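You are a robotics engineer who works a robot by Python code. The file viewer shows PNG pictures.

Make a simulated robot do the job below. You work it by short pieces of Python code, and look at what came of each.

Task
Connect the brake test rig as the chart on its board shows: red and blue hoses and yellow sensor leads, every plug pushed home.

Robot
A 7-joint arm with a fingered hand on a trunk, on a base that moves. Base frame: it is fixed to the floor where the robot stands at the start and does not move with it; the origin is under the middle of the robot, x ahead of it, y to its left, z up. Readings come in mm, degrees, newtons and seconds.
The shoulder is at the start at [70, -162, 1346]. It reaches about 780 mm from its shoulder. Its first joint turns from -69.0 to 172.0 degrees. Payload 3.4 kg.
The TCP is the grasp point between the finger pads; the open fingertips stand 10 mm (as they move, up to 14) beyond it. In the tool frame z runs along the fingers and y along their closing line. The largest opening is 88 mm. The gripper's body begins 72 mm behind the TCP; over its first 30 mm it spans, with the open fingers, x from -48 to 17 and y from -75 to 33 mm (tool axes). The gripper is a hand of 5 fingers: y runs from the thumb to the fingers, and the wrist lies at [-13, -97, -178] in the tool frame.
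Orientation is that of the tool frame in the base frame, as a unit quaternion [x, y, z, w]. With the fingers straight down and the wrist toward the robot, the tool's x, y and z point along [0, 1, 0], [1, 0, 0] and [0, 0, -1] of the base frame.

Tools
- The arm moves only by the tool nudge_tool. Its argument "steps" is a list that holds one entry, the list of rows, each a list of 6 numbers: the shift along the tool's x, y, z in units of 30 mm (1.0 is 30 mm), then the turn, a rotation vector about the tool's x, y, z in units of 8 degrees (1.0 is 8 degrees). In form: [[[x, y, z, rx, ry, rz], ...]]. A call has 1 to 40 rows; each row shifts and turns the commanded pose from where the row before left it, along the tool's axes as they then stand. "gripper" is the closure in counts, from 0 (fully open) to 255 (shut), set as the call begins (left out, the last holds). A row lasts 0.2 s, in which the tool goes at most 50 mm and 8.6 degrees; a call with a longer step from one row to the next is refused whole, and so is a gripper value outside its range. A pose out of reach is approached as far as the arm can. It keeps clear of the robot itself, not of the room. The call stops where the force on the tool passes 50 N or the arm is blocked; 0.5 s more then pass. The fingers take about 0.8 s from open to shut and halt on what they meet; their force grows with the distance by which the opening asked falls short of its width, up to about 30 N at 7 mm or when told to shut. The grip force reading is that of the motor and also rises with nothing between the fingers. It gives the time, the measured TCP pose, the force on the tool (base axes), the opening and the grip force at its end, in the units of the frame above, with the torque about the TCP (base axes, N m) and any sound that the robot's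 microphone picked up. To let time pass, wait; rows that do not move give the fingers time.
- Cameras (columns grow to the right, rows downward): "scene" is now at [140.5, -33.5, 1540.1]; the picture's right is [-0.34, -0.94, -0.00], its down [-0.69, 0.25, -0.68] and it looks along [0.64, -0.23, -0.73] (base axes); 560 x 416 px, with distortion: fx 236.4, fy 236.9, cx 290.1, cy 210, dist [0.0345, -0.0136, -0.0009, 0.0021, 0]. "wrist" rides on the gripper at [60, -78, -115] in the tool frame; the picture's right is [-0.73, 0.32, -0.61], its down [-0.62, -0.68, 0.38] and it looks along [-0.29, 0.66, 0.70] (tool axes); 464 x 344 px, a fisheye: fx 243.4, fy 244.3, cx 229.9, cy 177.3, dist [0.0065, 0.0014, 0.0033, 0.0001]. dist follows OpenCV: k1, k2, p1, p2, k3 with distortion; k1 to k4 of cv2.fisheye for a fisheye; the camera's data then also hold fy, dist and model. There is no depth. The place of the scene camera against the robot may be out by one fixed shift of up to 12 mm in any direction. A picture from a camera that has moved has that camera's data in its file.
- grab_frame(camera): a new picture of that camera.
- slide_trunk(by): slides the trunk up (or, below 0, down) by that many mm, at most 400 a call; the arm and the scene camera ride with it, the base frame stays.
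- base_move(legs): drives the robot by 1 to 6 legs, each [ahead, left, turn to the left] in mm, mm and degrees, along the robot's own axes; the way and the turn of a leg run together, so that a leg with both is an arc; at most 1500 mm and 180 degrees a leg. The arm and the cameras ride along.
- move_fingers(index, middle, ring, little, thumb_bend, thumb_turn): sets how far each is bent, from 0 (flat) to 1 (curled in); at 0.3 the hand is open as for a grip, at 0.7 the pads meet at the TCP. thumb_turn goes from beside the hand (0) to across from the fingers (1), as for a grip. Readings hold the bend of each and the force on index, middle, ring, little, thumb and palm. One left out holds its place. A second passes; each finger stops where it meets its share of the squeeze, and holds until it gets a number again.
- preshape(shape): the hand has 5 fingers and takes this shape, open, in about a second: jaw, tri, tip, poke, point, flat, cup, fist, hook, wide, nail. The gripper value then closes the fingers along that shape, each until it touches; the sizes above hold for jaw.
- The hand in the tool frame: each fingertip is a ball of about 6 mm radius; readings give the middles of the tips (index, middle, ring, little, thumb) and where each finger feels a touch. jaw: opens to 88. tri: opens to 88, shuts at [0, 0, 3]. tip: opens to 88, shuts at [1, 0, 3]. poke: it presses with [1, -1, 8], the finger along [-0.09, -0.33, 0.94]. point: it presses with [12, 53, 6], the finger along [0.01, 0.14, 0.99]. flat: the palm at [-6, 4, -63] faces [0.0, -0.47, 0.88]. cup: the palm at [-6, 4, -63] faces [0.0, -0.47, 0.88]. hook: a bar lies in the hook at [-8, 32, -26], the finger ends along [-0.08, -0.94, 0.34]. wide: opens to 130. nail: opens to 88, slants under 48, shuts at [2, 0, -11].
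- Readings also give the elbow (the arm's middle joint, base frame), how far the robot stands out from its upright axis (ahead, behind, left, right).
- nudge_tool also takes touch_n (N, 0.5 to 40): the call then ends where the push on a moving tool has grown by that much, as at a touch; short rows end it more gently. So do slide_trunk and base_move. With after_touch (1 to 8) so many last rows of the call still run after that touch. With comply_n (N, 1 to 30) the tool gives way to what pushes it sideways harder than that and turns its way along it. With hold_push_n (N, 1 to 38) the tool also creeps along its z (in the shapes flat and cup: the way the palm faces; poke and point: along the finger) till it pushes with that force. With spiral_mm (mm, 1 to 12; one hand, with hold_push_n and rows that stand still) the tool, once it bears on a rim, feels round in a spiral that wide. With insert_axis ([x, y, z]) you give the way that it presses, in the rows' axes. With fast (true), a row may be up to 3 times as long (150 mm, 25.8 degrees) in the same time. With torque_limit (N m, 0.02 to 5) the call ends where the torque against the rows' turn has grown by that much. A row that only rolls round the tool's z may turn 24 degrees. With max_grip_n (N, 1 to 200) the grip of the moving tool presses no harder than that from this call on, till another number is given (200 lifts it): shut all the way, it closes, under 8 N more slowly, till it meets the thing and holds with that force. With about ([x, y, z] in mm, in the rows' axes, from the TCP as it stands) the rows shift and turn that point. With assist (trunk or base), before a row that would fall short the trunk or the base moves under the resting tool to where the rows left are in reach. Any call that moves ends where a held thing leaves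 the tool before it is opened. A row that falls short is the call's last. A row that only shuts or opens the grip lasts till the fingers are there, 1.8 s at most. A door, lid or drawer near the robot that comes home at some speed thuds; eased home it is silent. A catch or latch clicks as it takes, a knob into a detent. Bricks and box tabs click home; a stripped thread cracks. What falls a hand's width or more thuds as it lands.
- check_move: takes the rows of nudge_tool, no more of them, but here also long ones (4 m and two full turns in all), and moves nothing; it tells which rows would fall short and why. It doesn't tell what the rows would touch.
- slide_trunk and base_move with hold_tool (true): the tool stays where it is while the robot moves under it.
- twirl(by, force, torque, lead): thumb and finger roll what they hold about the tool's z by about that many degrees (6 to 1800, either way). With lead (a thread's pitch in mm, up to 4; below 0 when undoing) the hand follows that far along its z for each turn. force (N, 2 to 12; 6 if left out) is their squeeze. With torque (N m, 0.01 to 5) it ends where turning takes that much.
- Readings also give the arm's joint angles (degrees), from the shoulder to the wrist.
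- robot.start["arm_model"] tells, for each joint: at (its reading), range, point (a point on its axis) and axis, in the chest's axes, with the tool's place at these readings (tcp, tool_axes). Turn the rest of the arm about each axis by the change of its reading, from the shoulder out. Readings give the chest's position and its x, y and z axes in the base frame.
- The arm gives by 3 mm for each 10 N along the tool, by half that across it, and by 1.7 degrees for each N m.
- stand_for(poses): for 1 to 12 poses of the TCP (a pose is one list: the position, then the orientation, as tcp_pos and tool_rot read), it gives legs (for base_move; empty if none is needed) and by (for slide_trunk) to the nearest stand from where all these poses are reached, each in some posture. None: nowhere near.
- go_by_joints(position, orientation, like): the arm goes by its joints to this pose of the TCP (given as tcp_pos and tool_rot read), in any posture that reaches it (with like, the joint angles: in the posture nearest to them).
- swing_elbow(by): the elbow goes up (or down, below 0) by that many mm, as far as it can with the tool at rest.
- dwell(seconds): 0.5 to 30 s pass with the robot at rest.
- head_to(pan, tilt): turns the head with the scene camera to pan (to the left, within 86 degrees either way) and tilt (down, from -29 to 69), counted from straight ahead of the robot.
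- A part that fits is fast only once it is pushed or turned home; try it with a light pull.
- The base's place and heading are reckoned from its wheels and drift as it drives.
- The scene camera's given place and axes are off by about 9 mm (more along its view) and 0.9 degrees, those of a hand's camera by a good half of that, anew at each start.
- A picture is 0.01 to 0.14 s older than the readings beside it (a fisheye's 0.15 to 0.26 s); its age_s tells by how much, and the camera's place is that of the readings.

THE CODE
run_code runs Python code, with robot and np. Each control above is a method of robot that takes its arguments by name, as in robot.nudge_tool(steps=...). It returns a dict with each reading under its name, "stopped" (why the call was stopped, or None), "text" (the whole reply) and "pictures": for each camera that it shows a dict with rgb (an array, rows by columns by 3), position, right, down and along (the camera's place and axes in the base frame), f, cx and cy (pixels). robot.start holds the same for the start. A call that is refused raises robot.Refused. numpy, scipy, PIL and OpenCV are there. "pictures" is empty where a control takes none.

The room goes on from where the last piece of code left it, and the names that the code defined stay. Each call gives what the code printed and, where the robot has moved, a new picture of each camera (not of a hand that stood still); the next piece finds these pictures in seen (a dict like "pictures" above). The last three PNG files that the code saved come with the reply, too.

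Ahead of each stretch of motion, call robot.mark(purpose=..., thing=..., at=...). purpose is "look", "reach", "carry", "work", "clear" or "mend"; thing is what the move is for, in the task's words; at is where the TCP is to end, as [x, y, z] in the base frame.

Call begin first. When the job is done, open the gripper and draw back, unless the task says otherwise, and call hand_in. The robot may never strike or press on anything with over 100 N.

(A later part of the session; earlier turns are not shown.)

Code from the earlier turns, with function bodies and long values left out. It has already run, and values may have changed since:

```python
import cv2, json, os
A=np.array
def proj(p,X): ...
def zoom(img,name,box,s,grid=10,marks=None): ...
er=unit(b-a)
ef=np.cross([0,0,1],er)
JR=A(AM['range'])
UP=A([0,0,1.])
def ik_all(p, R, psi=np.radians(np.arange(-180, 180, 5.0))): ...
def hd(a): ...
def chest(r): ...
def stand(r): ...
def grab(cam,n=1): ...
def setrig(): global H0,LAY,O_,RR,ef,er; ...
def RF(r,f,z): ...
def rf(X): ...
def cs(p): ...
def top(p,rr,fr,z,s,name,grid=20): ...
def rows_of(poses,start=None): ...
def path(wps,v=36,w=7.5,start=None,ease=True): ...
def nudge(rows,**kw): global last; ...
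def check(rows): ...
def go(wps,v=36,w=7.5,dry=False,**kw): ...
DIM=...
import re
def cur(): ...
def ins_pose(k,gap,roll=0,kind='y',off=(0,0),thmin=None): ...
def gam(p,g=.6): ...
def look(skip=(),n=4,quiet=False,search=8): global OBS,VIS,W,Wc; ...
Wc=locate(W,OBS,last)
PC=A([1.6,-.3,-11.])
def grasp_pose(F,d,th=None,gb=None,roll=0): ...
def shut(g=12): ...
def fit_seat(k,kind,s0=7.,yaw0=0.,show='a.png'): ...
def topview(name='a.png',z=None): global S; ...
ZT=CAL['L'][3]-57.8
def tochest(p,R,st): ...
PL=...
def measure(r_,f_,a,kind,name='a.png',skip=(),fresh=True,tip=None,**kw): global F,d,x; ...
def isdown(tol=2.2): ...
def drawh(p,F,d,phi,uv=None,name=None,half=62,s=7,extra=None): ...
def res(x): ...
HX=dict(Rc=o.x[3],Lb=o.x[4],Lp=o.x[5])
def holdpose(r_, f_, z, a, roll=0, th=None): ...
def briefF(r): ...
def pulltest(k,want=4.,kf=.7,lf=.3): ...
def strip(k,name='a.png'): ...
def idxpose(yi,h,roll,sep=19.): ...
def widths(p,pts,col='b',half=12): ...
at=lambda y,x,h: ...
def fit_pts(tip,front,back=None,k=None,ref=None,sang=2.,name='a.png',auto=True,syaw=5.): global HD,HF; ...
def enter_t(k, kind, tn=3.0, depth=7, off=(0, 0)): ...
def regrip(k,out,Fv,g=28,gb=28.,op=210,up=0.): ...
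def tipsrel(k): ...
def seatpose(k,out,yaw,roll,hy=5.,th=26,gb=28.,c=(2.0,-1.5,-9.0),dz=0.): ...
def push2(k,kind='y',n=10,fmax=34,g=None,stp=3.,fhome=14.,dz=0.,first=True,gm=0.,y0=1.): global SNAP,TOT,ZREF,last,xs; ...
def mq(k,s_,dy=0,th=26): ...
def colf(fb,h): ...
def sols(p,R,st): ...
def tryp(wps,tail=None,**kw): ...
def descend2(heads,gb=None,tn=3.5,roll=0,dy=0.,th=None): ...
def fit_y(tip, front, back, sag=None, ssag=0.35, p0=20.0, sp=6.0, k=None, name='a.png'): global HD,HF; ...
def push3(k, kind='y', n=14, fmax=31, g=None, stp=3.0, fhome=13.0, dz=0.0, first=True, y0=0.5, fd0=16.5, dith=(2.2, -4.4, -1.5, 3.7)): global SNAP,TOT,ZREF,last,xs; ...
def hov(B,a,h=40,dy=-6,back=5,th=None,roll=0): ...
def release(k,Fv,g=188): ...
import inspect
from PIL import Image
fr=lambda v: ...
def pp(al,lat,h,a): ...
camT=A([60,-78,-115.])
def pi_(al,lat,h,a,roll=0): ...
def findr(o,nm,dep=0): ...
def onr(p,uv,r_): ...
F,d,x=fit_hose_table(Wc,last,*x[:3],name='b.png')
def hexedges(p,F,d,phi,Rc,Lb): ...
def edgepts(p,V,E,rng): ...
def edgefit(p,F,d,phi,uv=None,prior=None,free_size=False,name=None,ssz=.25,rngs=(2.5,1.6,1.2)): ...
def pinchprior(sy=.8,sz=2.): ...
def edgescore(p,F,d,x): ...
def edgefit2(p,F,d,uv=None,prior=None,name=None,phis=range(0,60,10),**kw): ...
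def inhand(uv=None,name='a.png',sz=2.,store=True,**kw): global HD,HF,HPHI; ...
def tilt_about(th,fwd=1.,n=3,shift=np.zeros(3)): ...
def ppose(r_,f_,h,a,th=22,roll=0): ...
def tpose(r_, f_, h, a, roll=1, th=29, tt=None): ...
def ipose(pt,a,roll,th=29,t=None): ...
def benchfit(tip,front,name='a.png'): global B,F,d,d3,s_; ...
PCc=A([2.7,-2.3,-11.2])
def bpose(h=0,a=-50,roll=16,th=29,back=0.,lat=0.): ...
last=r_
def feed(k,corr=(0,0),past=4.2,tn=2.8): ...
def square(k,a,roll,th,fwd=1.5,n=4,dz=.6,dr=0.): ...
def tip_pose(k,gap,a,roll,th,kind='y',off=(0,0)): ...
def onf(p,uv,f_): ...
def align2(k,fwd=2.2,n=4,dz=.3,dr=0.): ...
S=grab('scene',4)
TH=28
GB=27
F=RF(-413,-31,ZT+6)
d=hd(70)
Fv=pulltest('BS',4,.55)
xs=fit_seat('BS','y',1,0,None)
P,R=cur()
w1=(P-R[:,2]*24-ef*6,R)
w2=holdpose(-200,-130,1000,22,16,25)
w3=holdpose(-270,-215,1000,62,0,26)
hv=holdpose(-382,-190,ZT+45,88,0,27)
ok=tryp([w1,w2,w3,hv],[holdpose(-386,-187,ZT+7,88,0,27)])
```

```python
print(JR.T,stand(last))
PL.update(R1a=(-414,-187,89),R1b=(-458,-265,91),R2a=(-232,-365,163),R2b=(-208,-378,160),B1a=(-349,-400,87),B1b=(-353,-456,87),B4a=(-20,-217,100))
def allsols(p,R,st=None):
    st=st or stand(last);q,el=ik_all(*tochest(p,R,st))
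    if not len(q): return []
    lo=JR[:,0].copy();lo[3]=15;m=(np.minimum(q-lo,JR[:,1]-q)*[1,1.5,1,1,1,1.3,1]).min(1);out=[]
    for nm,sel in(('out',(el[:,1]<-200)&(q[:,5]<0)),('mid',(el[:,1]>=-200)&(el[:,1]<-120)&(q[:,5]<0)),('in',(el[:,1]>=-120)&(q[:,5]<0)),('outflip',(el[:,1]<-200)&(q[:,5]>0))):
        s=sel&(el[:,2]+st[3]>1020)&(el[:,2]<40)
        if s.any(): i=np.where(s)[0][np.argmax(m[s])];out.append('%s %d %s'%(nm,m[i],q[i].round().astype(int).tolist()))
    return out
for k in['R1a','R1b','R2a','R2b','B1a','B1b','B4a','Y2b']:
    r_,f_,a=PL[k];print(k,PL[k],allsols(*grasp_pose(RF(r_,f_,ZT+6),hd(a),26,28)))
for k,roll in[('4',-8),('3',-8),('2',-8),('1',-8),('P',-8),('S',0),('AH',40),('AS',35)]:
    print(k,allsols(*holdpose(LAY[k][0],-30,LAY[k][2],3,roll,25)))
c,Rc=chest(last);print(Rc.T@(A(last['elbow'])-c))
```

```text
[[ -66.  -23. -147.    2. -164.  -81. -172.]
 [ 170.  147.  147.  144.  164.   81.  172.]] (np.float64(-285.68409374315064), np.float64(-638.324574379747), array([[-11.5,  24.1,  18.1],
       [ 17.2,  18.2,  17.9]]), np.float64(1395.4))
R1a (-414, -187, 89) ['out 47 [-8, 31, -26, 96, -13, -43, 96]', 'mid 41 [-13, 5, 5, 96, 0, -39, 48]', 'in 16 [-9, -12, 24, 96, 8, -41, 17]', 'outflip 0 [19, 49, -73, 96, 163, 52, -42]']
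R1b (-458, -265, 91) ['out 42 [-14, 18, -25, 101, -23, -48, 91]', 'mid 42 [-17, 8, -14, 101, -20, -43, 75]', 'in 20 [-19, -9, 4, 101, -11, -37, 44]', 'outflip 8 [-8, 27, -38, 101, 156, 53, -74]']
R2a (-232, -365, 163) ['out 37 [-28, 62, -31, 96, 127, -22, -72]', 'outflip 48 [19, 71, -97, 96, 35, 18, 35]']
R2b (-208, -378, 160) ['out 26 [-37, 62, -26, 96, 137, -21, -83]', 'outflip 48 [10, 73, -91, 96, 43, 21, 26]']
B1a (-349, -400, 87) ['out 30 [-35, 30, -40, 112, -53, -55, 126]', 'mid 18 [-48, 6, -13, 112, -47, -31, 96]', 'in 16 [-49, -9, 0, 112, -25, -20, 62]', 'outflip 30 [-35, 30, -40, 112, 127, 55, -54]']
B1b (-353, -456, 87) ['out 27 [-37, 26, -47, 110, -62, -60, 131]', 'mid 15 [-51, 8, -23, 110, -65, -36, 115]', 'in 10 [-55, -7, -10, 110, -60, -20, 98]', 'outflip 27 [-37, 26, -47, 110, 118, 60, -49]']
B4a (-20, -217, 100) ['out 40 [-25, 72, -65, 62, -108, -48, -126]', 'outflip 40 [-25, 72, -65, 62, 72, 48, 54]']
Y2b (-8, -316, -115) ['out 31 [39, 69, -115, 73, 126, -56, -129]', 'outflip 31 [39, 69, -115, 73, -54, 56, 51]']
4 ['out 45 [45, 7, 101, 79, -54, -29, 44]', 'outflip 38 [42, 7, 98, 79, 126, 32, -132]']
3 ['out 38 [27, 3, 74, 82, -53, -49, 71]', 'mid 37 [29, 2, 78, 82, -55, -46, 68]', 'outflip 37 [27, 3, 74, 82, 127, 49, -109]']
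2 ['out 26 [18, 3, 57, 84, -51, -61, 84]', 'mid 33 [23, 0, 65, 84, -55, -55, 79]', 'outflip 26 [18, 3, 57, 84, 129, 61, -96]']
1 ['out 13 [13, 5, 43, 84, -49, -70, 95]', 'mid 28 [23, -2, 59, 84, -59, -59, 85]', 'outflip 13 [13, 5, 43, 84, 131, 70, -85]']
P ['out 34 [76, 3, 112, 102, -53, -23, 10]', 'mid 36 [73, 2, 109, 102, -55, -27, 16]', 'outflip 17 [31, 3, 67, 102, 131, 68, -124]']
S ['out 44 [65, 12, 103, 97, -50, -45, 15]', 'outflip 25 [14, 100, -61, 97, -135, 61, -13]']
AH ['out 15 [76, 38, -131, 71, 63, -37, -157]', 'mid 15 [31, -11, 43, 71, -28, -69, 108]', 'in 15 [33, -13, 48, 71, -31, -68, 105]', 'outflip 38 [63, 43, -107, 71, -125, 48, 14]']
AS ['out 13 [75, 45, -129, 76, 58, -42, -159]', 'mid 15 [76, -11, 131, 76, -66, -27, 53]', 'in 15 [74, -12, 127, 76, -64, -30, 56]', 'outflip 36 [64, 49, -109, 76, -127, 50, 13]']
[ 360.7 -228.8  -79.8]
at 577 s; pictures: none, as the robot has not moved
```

```python
import inspect
print(PL,PC,PCc,GB,TH,DIM,HX)
topview('a.png');Image.fromarray(cv2.resize(gam(S,.8)['rgb'],None,fx=2.4,fy=2.4,interpolation=cv2.INTER_CUBIC)).save('b.png')
print(last['text'])
```

```text
{'Y1a': (-420, -32, 72), 'Y1b': (-432, -87, 72), 'Y2a': (17, -266, -115), 'Y2b': (-8, -316, -115), 'Y4a': (168, -415, 132), 'Y4b': (208, -455, 132), 'B1a': (-349, -400, 87), 'B1b': (-353, -456, 87), 'R1a': (-414, -187, 89), 'R1b': (-458, -265, 91), 'R2a': (-232, -365, 163), 'R2b': (-208, -378, 160), 'B2a': (-81, -31, -70), 'B2b': (-56, -96, -70), 'B3a': (268, -58, -6), 'B3b': (319, -63, -6), 'B4a': (-20, -217, 100), 'B4b': (186, -228, 28)} [  1.6  -0.3 -11. ] [  2.7  -2.3 -11.2] 27 28 {'y': {'rb': 6.2, 'Lb': 23.0, 'r2': 5.2, 'L2': 5.0, 'L3': 13.0, 'rc': 2.2, 'Lp': 9.5, 'rp': 2.3}, 'h': {'rb': 7.4, 'Lb': 23.0, 'r2': 5.8, 'L2': 5.0, 'L3': 14.0, 'rc': 3.5, 'Lp':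 30.2, 'rp': 3.2}} {'Rc': np.float64(8.510699246543648), 'Lb': np.float64(24.009127867551808), 'Lp': np.float64(31.339899460771125)}
time_s: 576.7
tcp_pos: [933.8, -79.4, 932.3]
tool_rot: [0.92, -0.221, 0.227, -0.231]
ft_force: [0.3, -1.0, 0.1]
wrist_torque: [0.01, 0.0, -0.02]
width: 23.7
grasp_force: 0.0
shape: nail
bend: [0.71, 0.97, 1.0, 1.0, 0.5, 1.0]
finger forces: [0.0, 0.1, 0.1, 0.0, 0.0, 0.0]
fingertips: [[1.7, 16.7, -11.8], [-6.9, -3.1, -45.2], [-21.1, -5.4, -52.3], [-30.7, -6.7, -56.4], [2.3, -19.2, -9.8]]
joint angles: [79.3, 9.3, 139.2, 83.5, -56.8, -30.0, 19.7]
elbow: [810.8, 114.1, 1314.9]
joints allow a turn about the tool's z of: [80.0, -170.0]
trunk travel left (down, up): [-881.0, 59.0]
robot x, y, heading: [392.6, 220.7, 18.2]
stands out: [442.0, 261.0, 261.0, 499.0]
chest position: [396.9, 219.0, 1395.4]
chest axes: [[0.9502, 0.3116, -0.0009], [-0.3116, 0.9502, 0.0018], [0.0014, -0.0014, 1.0]]
head pan, tilt: [-48.0, 55.0]
at 577 s; pictures: a.png, b.png
```

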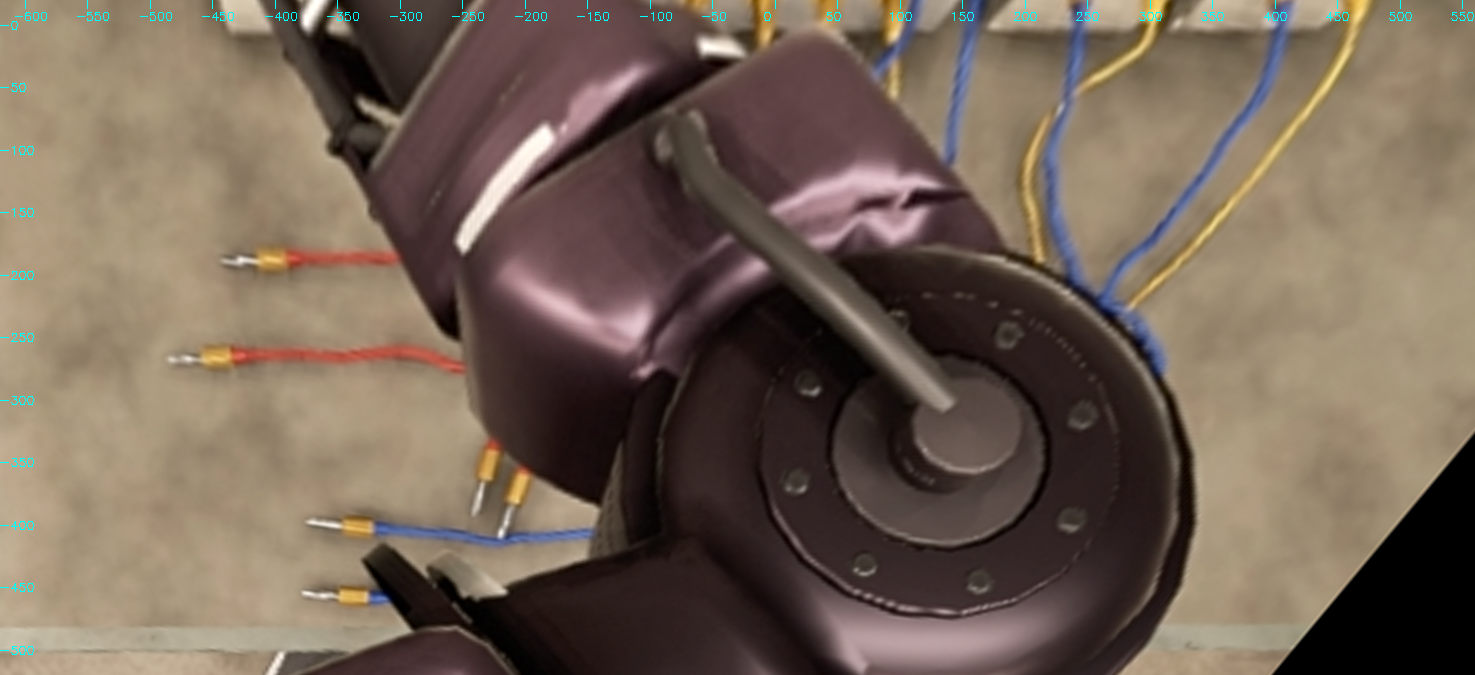

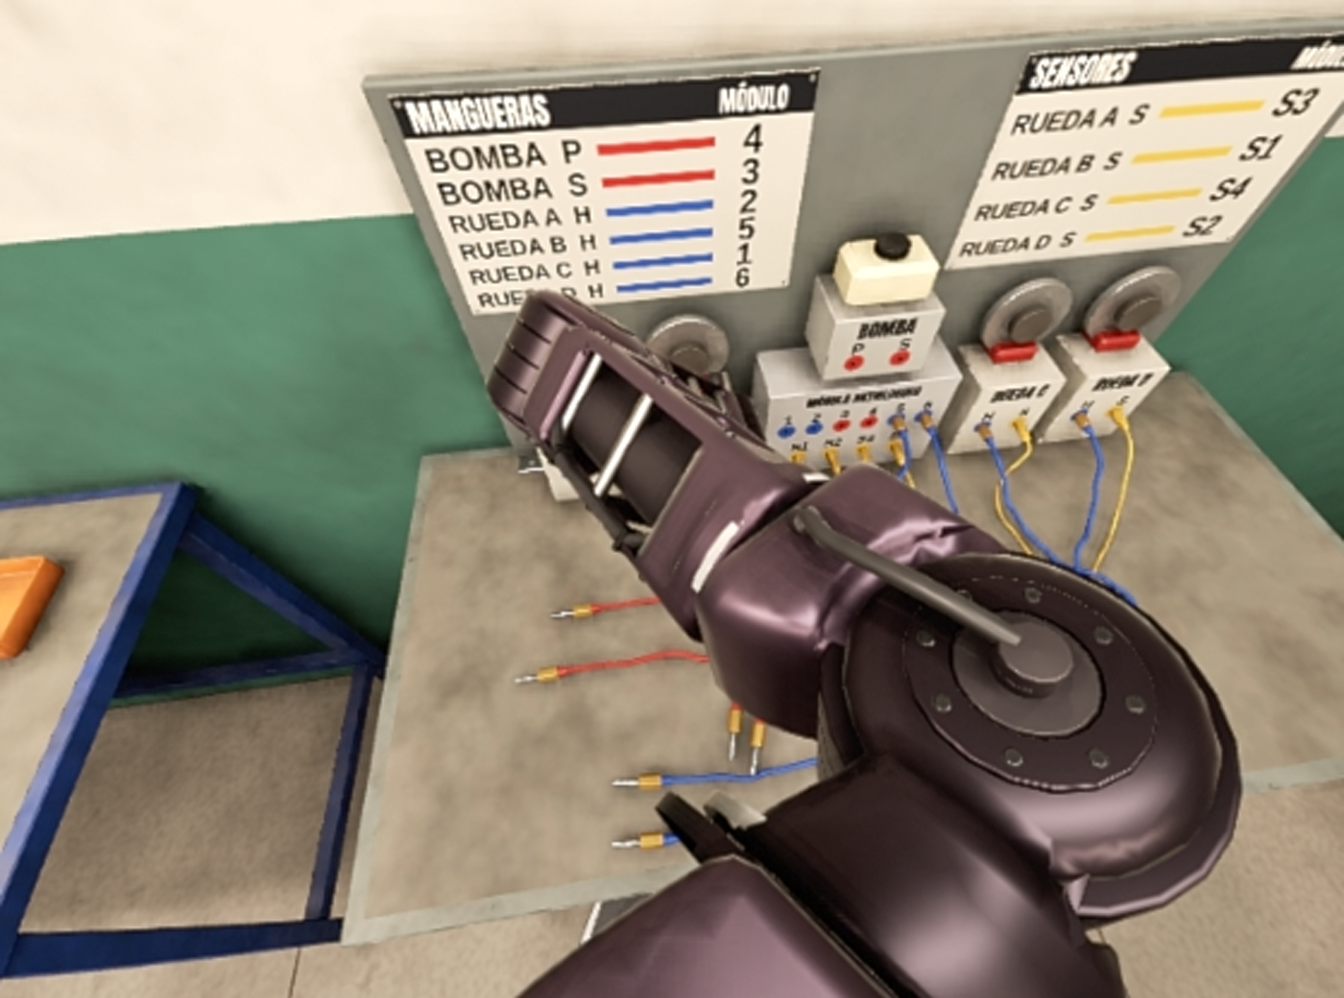

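```python
look(quiet=True);P,R=cur()
w1=(P-R[:,2]*24-ef*6,R);w2=holdpose(-200,-130,1000,22,16,25)
Bp=RF(-386,-187,ZT+7);w4=hov(Bp,88,42,th=27)
for mid in [holdpose(-280,-170,990,52,8,26),holdpose(-300,-150,985,50,8,26)]:
    print(tryp([w1,w2,mid,w4]))
print(tryp([w1,w2,w4]))
print(allsols(*w4))
print(rf(w4[0]+w4[1]@camT))
```

```text
15 every row is in reach
True
15 every row is in reach
True
15 every row is in reach
True
['out 36 [-8, 40, -32, 108, -11, -52, 105]', 'mid 36 [-16, 4, 6, 108, 0, -48, 48]', 'in 19 [-13, -10, 20, 108, 6, -48, 25]']
[-388.7 -270.7 1049. ]
at 577 s; pictures: scene, wrist
```

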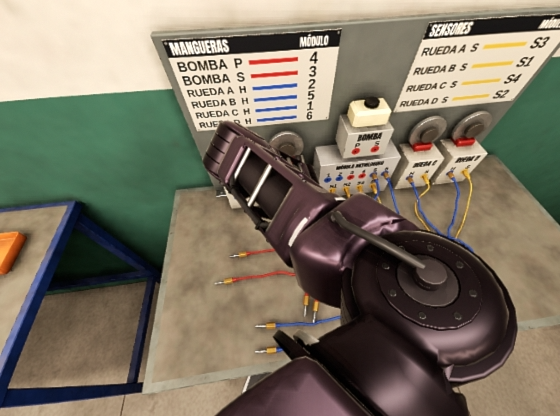

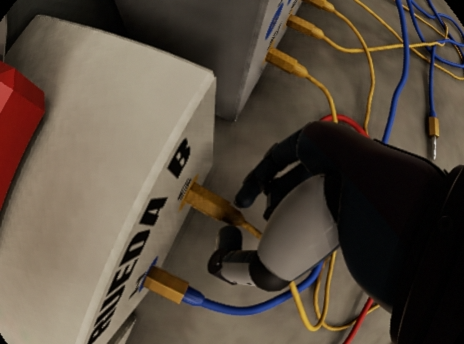

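```python
robot.mark(purpose='clear',thing='plug in BS',at=w2[0].tolist())
ps=path([w1,w2,holdpose(-300,-150,985,50,8,26),w4]);n1=5
nudge(rows_of(ps[:n1]))
robot.mark(purpose='reach',thing='red hose plug',at=w4[0].tolist())
rows=rows_of(ps[n1:]);t=check(rows);print(t[:200])
if t.startswith('every'): nudge(rows,gripper=186)
topview('a.png')
```

```text
t 578.3 tcp [-203.6 -128.1  989.4] F [ 0.4 -0.3  1. ] w 20.9 ff [0.0, 0.0, 0.1, 0.0, 0.0, 0.0] tips [1.7, 16.6, -11.3] [2.2, -17.4, -12.2] q [78, -11, 132, 119, -18, -47, -25] el [-427. -280. 1312.] zc 1393.8 | None ["joints allow a turn about the tool's z of: [30.0, -50.0]"]
every row is in reach
fingertips at the last pose, as now bent (base frame): [[860.0, 138.0, 929.0], [834.0, 126.0, 951.0], [826.0, 114.0, 950.0], [820.0, 103.0, 951.0], [830.0, 151.0, 930.0]]
t 580.7 tcp [-383.6 -194.7  919.1] F [-0.6 -0.6 -0.6] w 24.1 ff [0.1, 0.0, 0.0, 0.1, 0.2, 0.1] tips [1.9, 17.7, -11.1] [2.2, -19.6, -12.2] q [71, -22, 147, 108, 8, -69, -95] el [-456. -341. 1277.] zc 1393.5 | None ["joints allow a turn about the tool's z of: [0.0, -10.0]"]
at 581 s; pictures: scene, wrist, a.png
```

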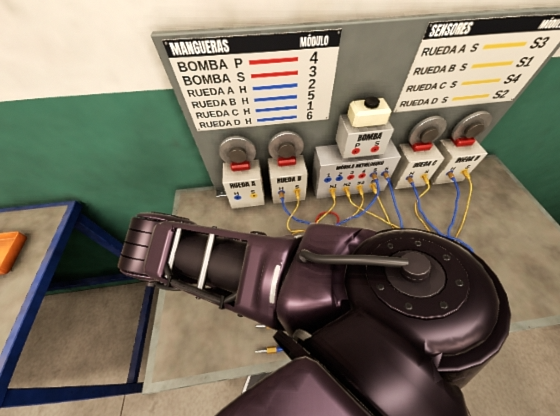

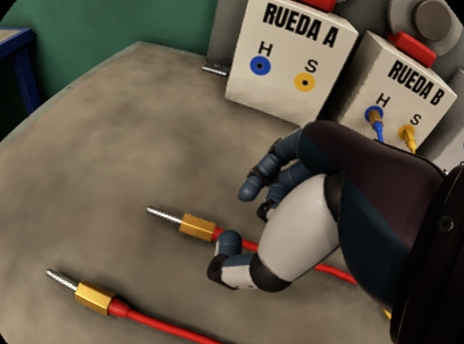

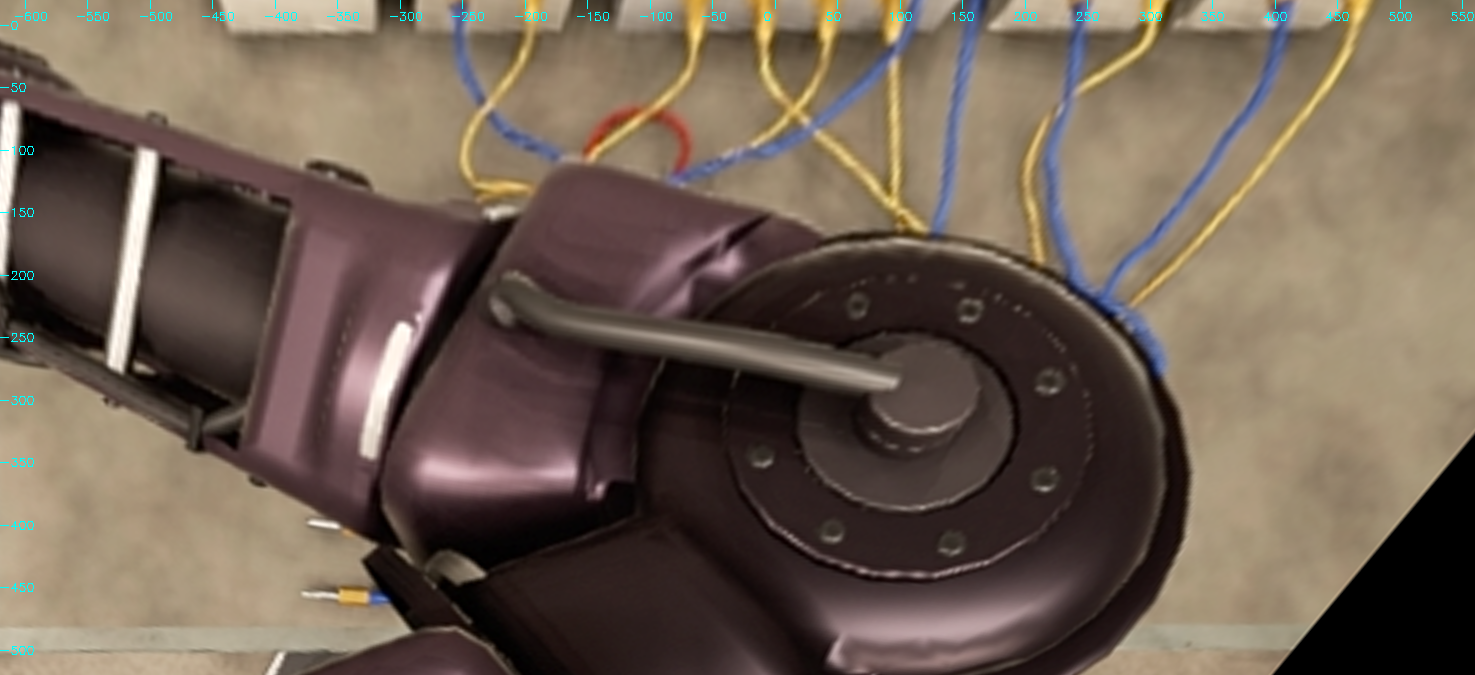

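```python
print(JR)
look()
measure(-414,-187,89,'h',fresh=False)
print(rf(F),x)
zoom(gam(Wc,.7)['rgb'],'b.png',(130,185,260,270),9)
```

```text
[[ -66.  170.]
 [ -23.  147.]
 [-147.  147.]
 [   2.  144.]
 [-164.  164.]
 [ -81.   81.]
 [-172.  172.]]
vis [-381.8 -192.7  920.3] cam [-386.3 -271.6 1045.7] {'AH': [-0.1, 0.1], 'AS': [0.0, -0.1]} []
plug [-412.2, -189.49, 93.48, 888.0, 0.0, 0.44] rms 0.114
nipple [148.  207.5] 0.74 -1.75 heading 90.7
grip point in tool [-11.3   3.8  30.4] [89.1 -5.7 45. ]
[-412.2 -189.   888. ] [-412.2 -189.    90.7  888.     0.     0.4]
at 581 s; pictures: a.png, b.png
```

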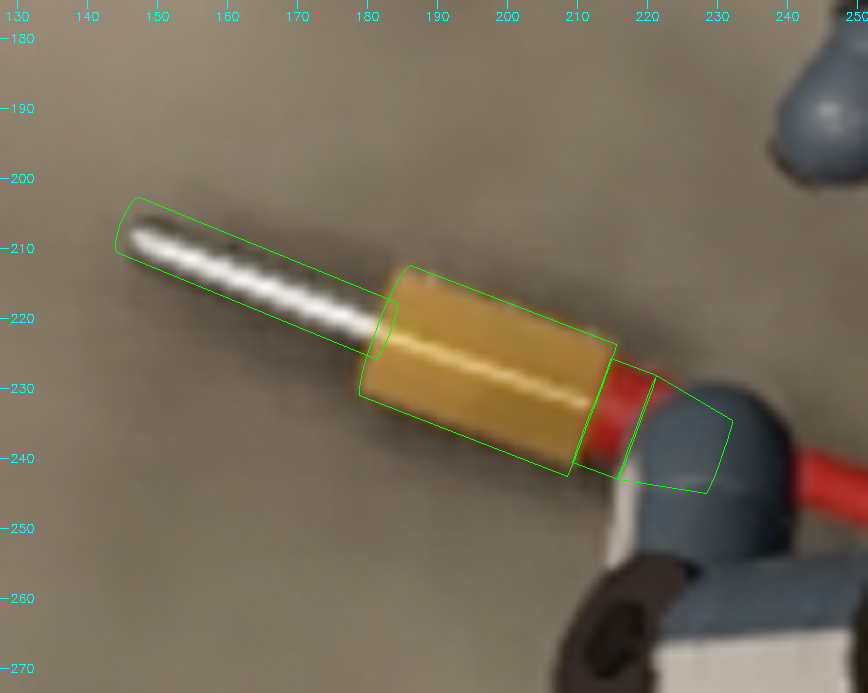

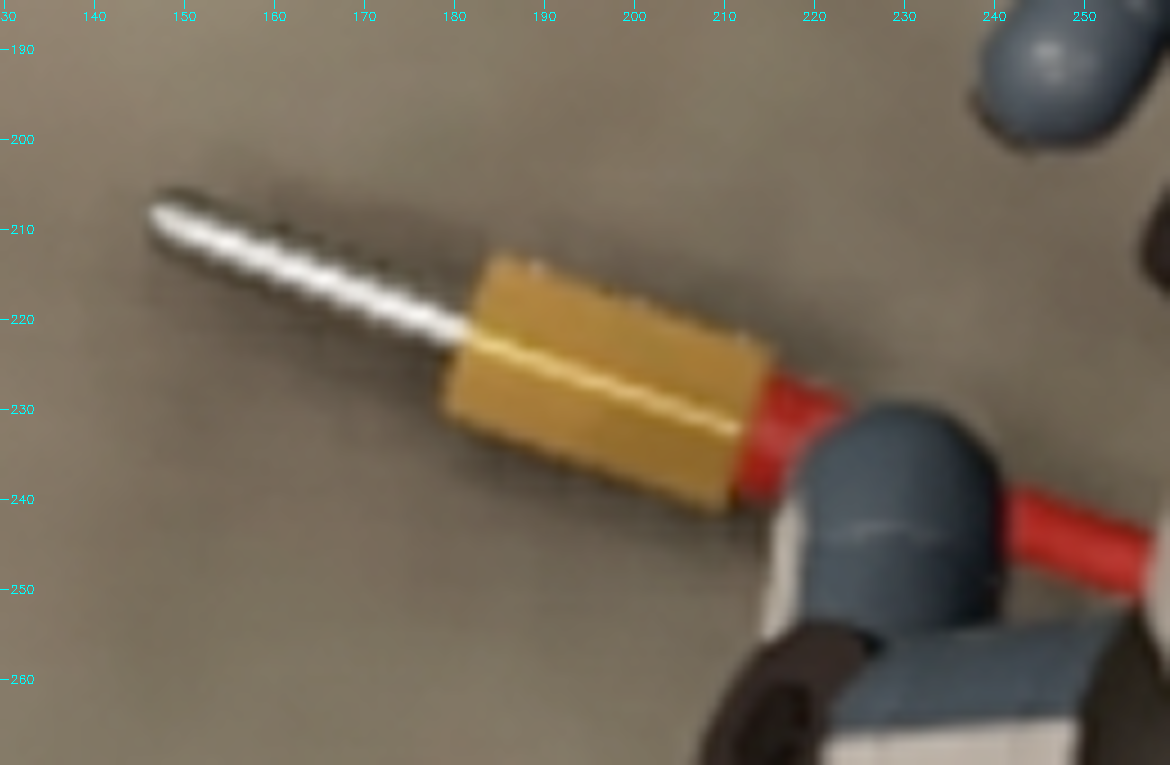

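```python
F0,d0=F.copy(),d.copy()
benchfit((149,208.7),(181.5,221.5))
for a in (90,85,80):
    gp,Rg=bpose(0,a,0,28)
    ps=path([(gp+UP*14,Rg)],v=6,w=3,ease=False)+[(gp+UP*h,Rg) for h in(9,5,2,0,-2,-4)]
    ps2=path([(gp+UP*50,Rg),holdpose(-250,-190,990,50,0,27),holdpose(-40,-150,1005,8,-8,25),holdpose(20,-75,980,0,-8,25)],start=ps[-1])
    print(a,len(ps),len(ps2),check(rows_of(ps+ps2))[:250])
```

```text
F [-412.5 -189.1  888.1] pitch 0.0 heading 92.2 [54.1  7.6 23.4 27. ] [0.2 0.2 0.4 0.8 1.3] B [-384.1 -188.   888.1] h 7.3
90 12 17 every row is in reach
fingertips at the last pose, as now bent (base frame): [[806.0, -287.0, 980.0], [795.0, -257.0, 998.0], [782.0, -249.0, 998.0], [772.0, -244.0, 1000.0], [819.0, -252.0, 976.0]]
85 12 16 would fall short: row 15 (row 15: joint 2, 3 at its end (1 is at the shoulder); short by 6.0 mm and 2.0 degrees; another posture of the arm reaches the last pose; with assist the robot looks for a place from which the rows are in reach)
fingertips at
80 12 16 would fall short: row 14, 15 (row 14: the arm would meet the robot's body; short by 22.0 mm and 0.0 degrees; another posture of the arm reaches the last pose; with assist the robot looks for a place from which the rows are in reach)
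fingertips at the
at 581 s; pictures: scene, wrist, a.png
```

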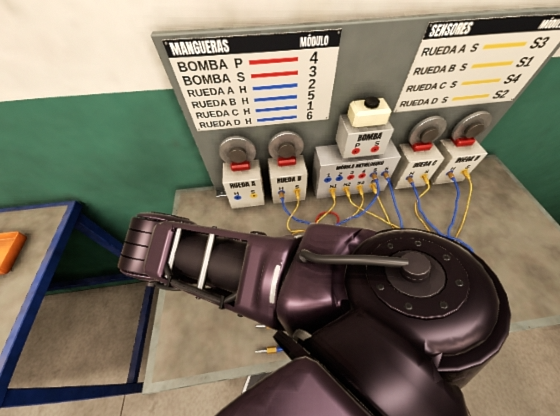

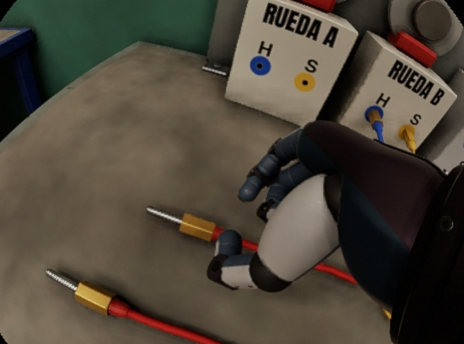

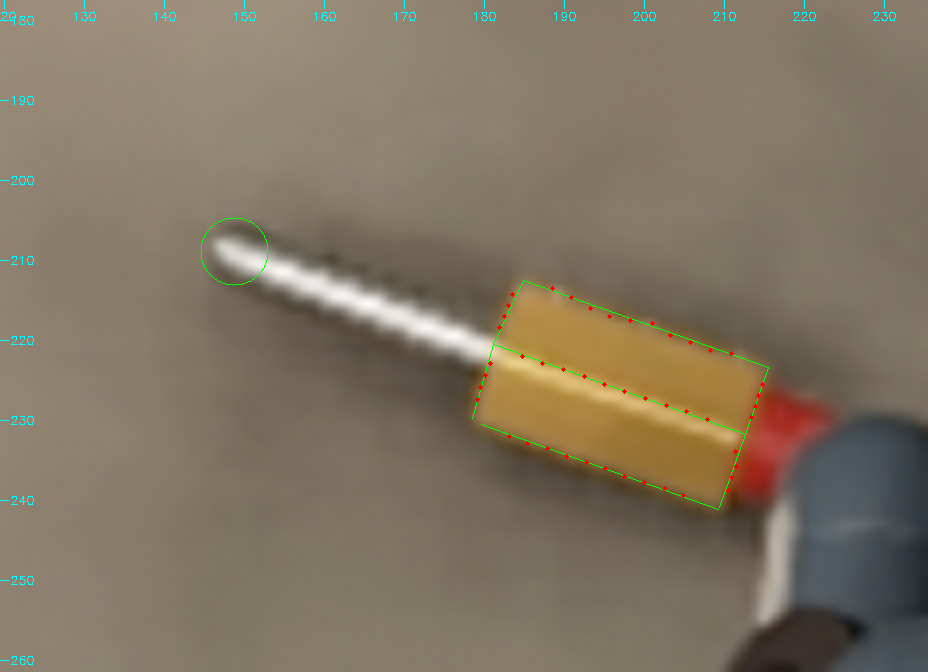

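```python
robot.mark(purpose='reach',thing='red hose plug',at=grasp_pose(F,d,gb=28)[0].tolist())
ok=descend2([90,91,92,89],gb=28,th=28)
print(ok,isdown());P,R=cur();print('grip',R.T@(F-d*28-P))
drawh(Wc,F,d,54,None,'a.png');
```

```text
heading 90
t 583.7 tcp [-389.6 -187.8  876.2] F [-0.4  0.6  1. ] w 24.1 ff [0.0, 0.1, 0.0, 0.0, 0.0, 0.0] tips [1.9, 17.7, -11.1] [1.3, -18.7, -11.9] q [65, -18, 146, 96, 8, -66, -98] el [-432. -333. 1244.] zc 1393.6 | stopped in row 11: the force on the tool changed by as much as was asked; the commanded pose now lies on the row's line, as far along as the tool got ["joints allow a turn about the tool's z of: [30.0, -20.0]", "stopped in row 11: the force on the tool changed by as much as was asked; the commanded pose now lies on the row's line, as far along as the tool got"]
tips over bench 6.1 grip point in tool [  0.5  -1.2 -13. ]
True True
grip [ -0.4  -1.1 -13.4]
at 584 s; pictures: scene, wrist, a.png
```

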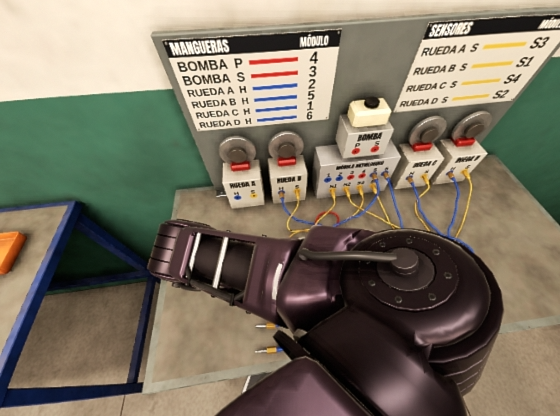

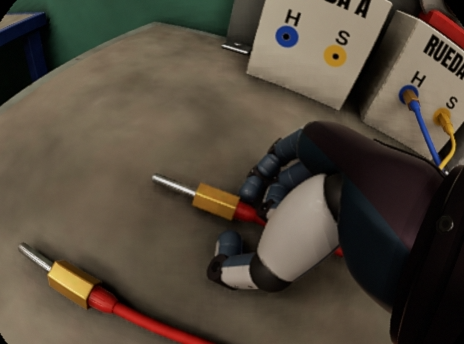

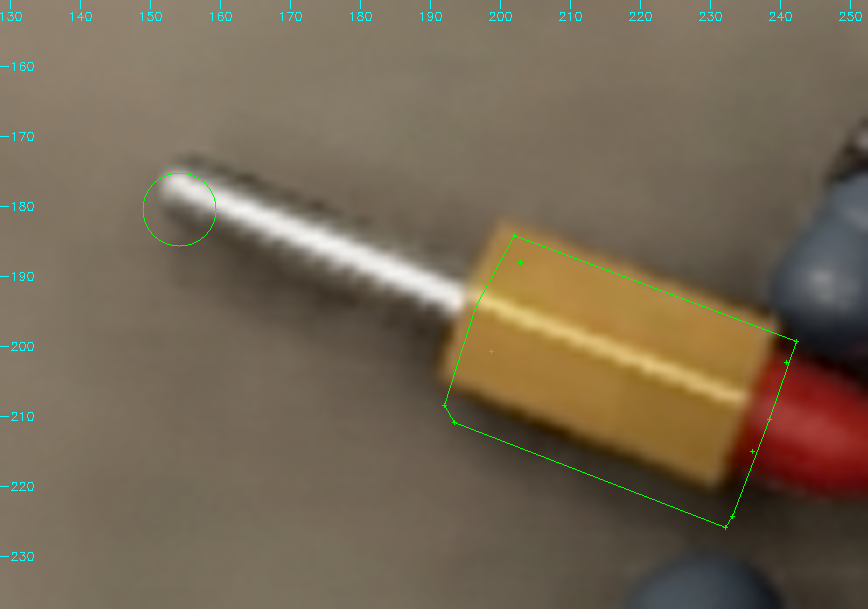

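```python
shut(16);look(quiet=True)
P,R=cur();HF=R.T@(F-P);HD=R.T@d
zoom(gam(Wc,.7)['rgb'],'b.png',(140,160,290,270),8)
print(last['text'].split('finger forces')[1][:400])
```

```text
t 585.8 tcp [-390.1 -187.4  874.6] F [1.2 1.1 4.4] w 6.0 ff [12.6, 0.0, 0.0, 0.0, 14.0, 0.0] tips [2.8, 5.8, -12.1] [2.2, -10.8, -13.8] q [64, -18, 146, 95, 8, -66, -98] el [-435. -335. 1244.] zc 1395.0 | None ['mean force: [0.04, -0.49, 2.46]', 'touch: [[3.1, 2.5, -11.7], -, -, -, [3.3, -8.3, -11.2]]', "joints allow a turn about the tool's z of: [60.0, -20.0]"]
: [12.6, 0.0, 0.0, 0.0, 14.0, 0.0]
fingertips: [[2.8, 5.8, -12.1], [-7.4, -2.2, -48.7], [-20.1, -4.8, -53.6], [-31.0, -5.0, -59.5], [2.2, -10.8, -13.8]]
touch: [[3.1, 2.5, -11.7], -, -, -, [3.3, -8.3, -11.2]]
joint angles: [64.4, -17.8, 145.8, 95.3, 7.6, -66.0, -97.9]
elbow: [733.5, 246.5, 1244.4]
joints allow a turn about the tool's z of: [60.0, -20.0]
trunk travel left (down, up): [-881.0, 59.0]
at 586 s; pictures: scene, wrist, b.png
```

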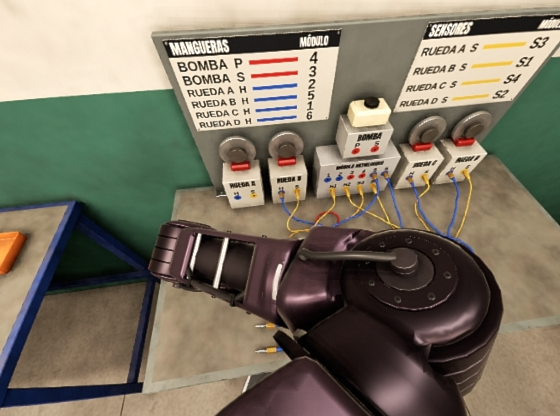

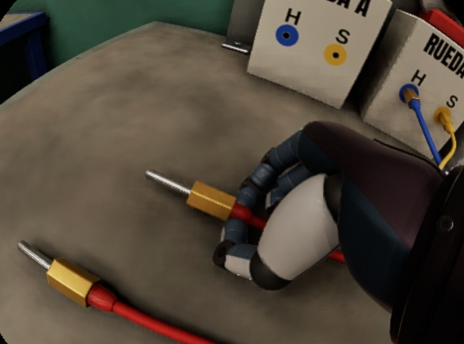

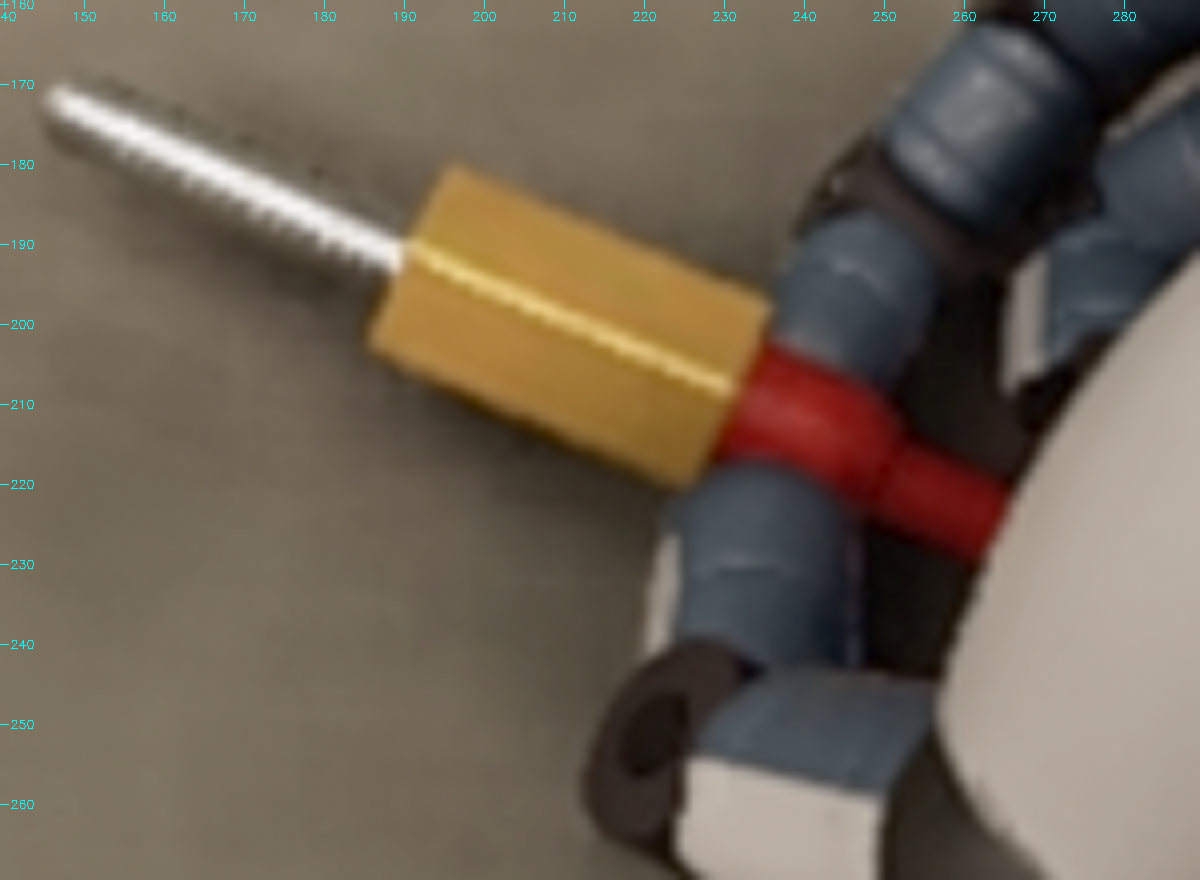

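```python
look(n=6,quiet=True);P,R=cur()
inhand((150,174.2),sz=1.)
k='4'
pt,Rt=ins_pose(k,14,-8,'h',thmin=25);print(rf(pt),rf(pt+Rt@camT),np.degrees(np.arcsin((Rt.T@ef)[2])))
wp=[(P+UP*12,R),(P+UP*50+er*15,R),holdpose(-250,-195,990,50,0,27),holdpose(-50,-160,1000,8,-8,27),(pt-ef*25+UP*4,Rt)]
tryp(wp,[(pt,Rt),(pt+ef*50,Rt)],v=30,w=6.5)
```

```text
F [28.5 -3.6 -3.8] pitch 21.1 yaw -4.5 pinch-fingers [ 0.4  1.  -0.7] back 27.5 tip [57.3 -6.   7.3] size [ 6.   7.8 23.3 27. ] sd [0.4 0.6 1.  1.4] med 0.11 uv [150.1 173.9]
[ 24.  -68.5 961.3] [ -71.1  -56.9 1078.4] 24.985755655675334
20 every row is in reach
at 586 s; pictures: scene, wrist, a.png
```

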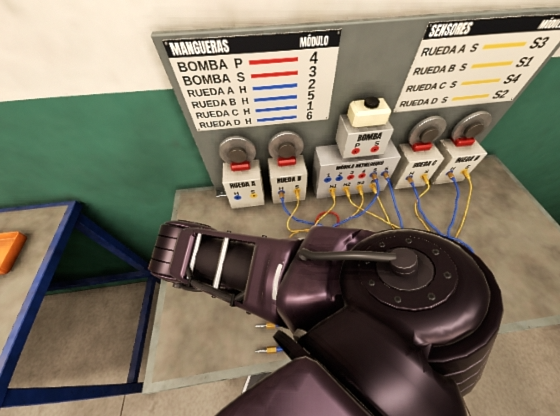

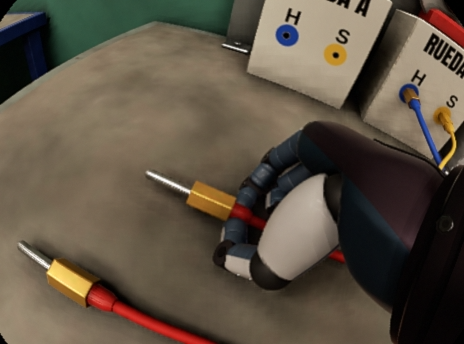

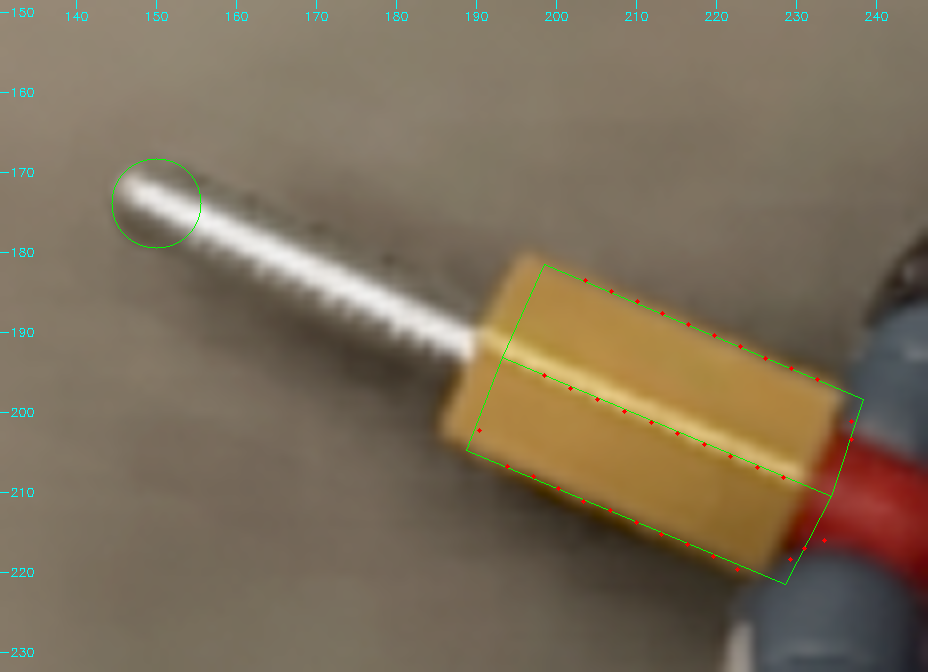

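```python
pt,Rt=ins_pose(k,20,-8,'h',thmin=23)
wp=[(P+UP*12,R),(P+UP*50+er*15,R),holdpose(-250,-195,990,50,0,27),holdpose(-50,-160,1000,8,-8,27),(pt-ef*25+UP*4,Rt),(pt,Rt)]
robot.mark(purpose='carry',thing='red hose plug to port 4',at=pt.tolist())
go(wp,v=30,w=6.5)
look(n=8);P,R=cur()
zoom(gam(Wc,.7)['rgb'],'b.png',(100,110,290,270),6,marks=[proj(Wc,RF(*LAY[k]))])
```

```text
t 590.4 tcp [ 24.1 -74.1 960.2] F [ 0.2 -0.5  0. ] w 0.0 ff [0.0, 0.6, 0.0, 0.0, 0.0, 0.0] tips [4.6, 1.8, -11.4] [2.5, -4.4, -11.7] q [71, 18, 137, 86, 18, -9, -63] el [-287. -209. 1280.] zc 1395.7 | None ['touch: [-, [-1.7, 2.1, -29.8], -, -, -]', "joints allow a turn about the tool's z of: [190.0, -320.0]"]
vis [ 23.5 -73.6 960.9] cam [ -70.8  -59.1 1074.4] {'3': [0.1, 0.1], '4': [-0.1, -0.1]} []
at 590 s; pictures: scene, wrist, b.png
```

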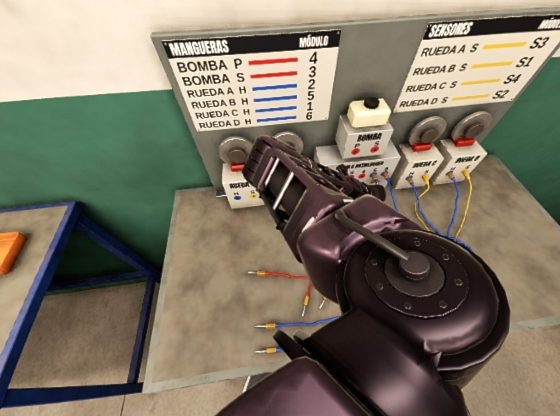

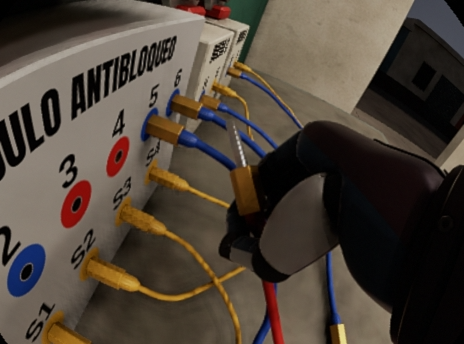

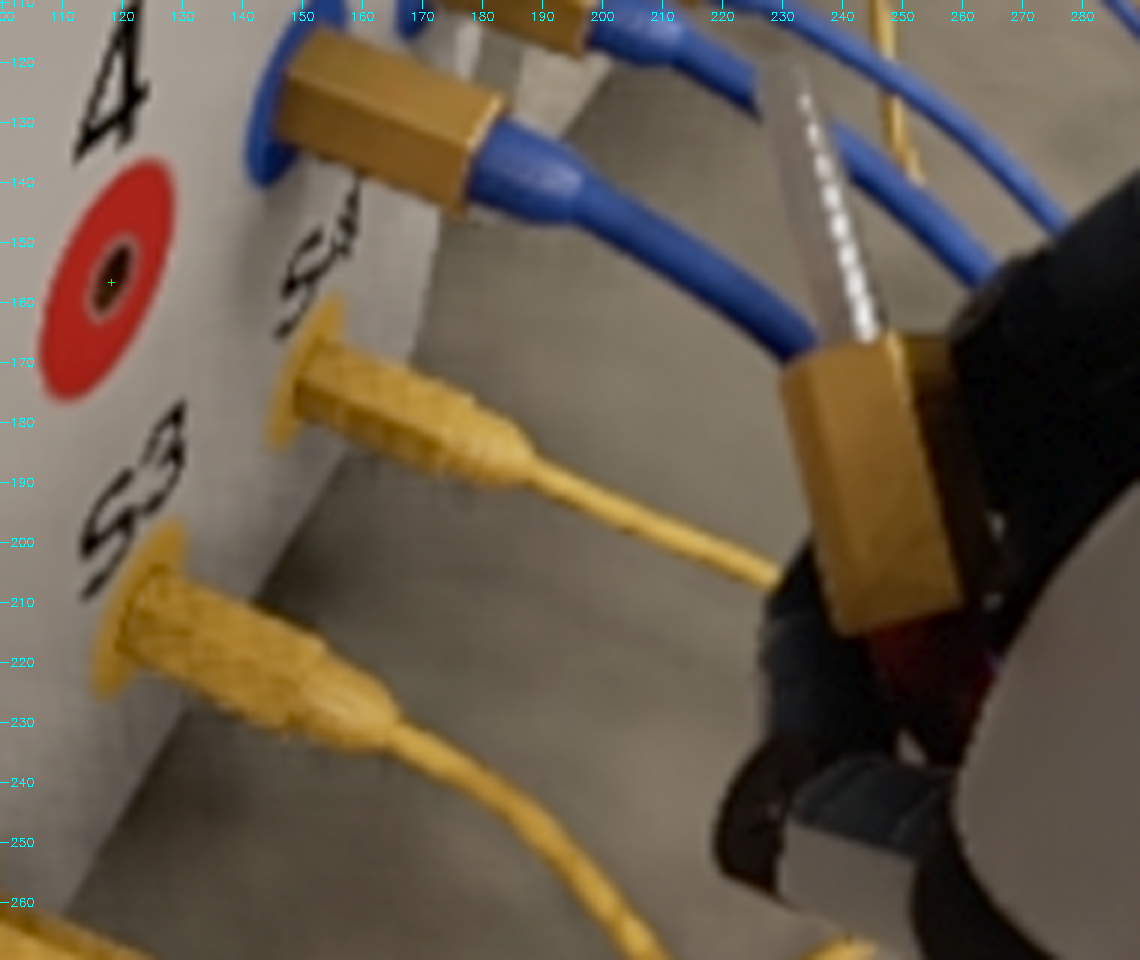

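```python
topview('a.png');zoom(gam(S,.8)['rgb'],'b.png',(200,140,420,370),5);Image.fromarray(cv2.resize(gam(Wc,.55)['rgb'],None,fx=2.6,fy=2.6,interpolation=cv2.INTER_CUBIC)).save('c.png')
```

```text
at 590 s; pictures: a.png, b.png, c.png
```

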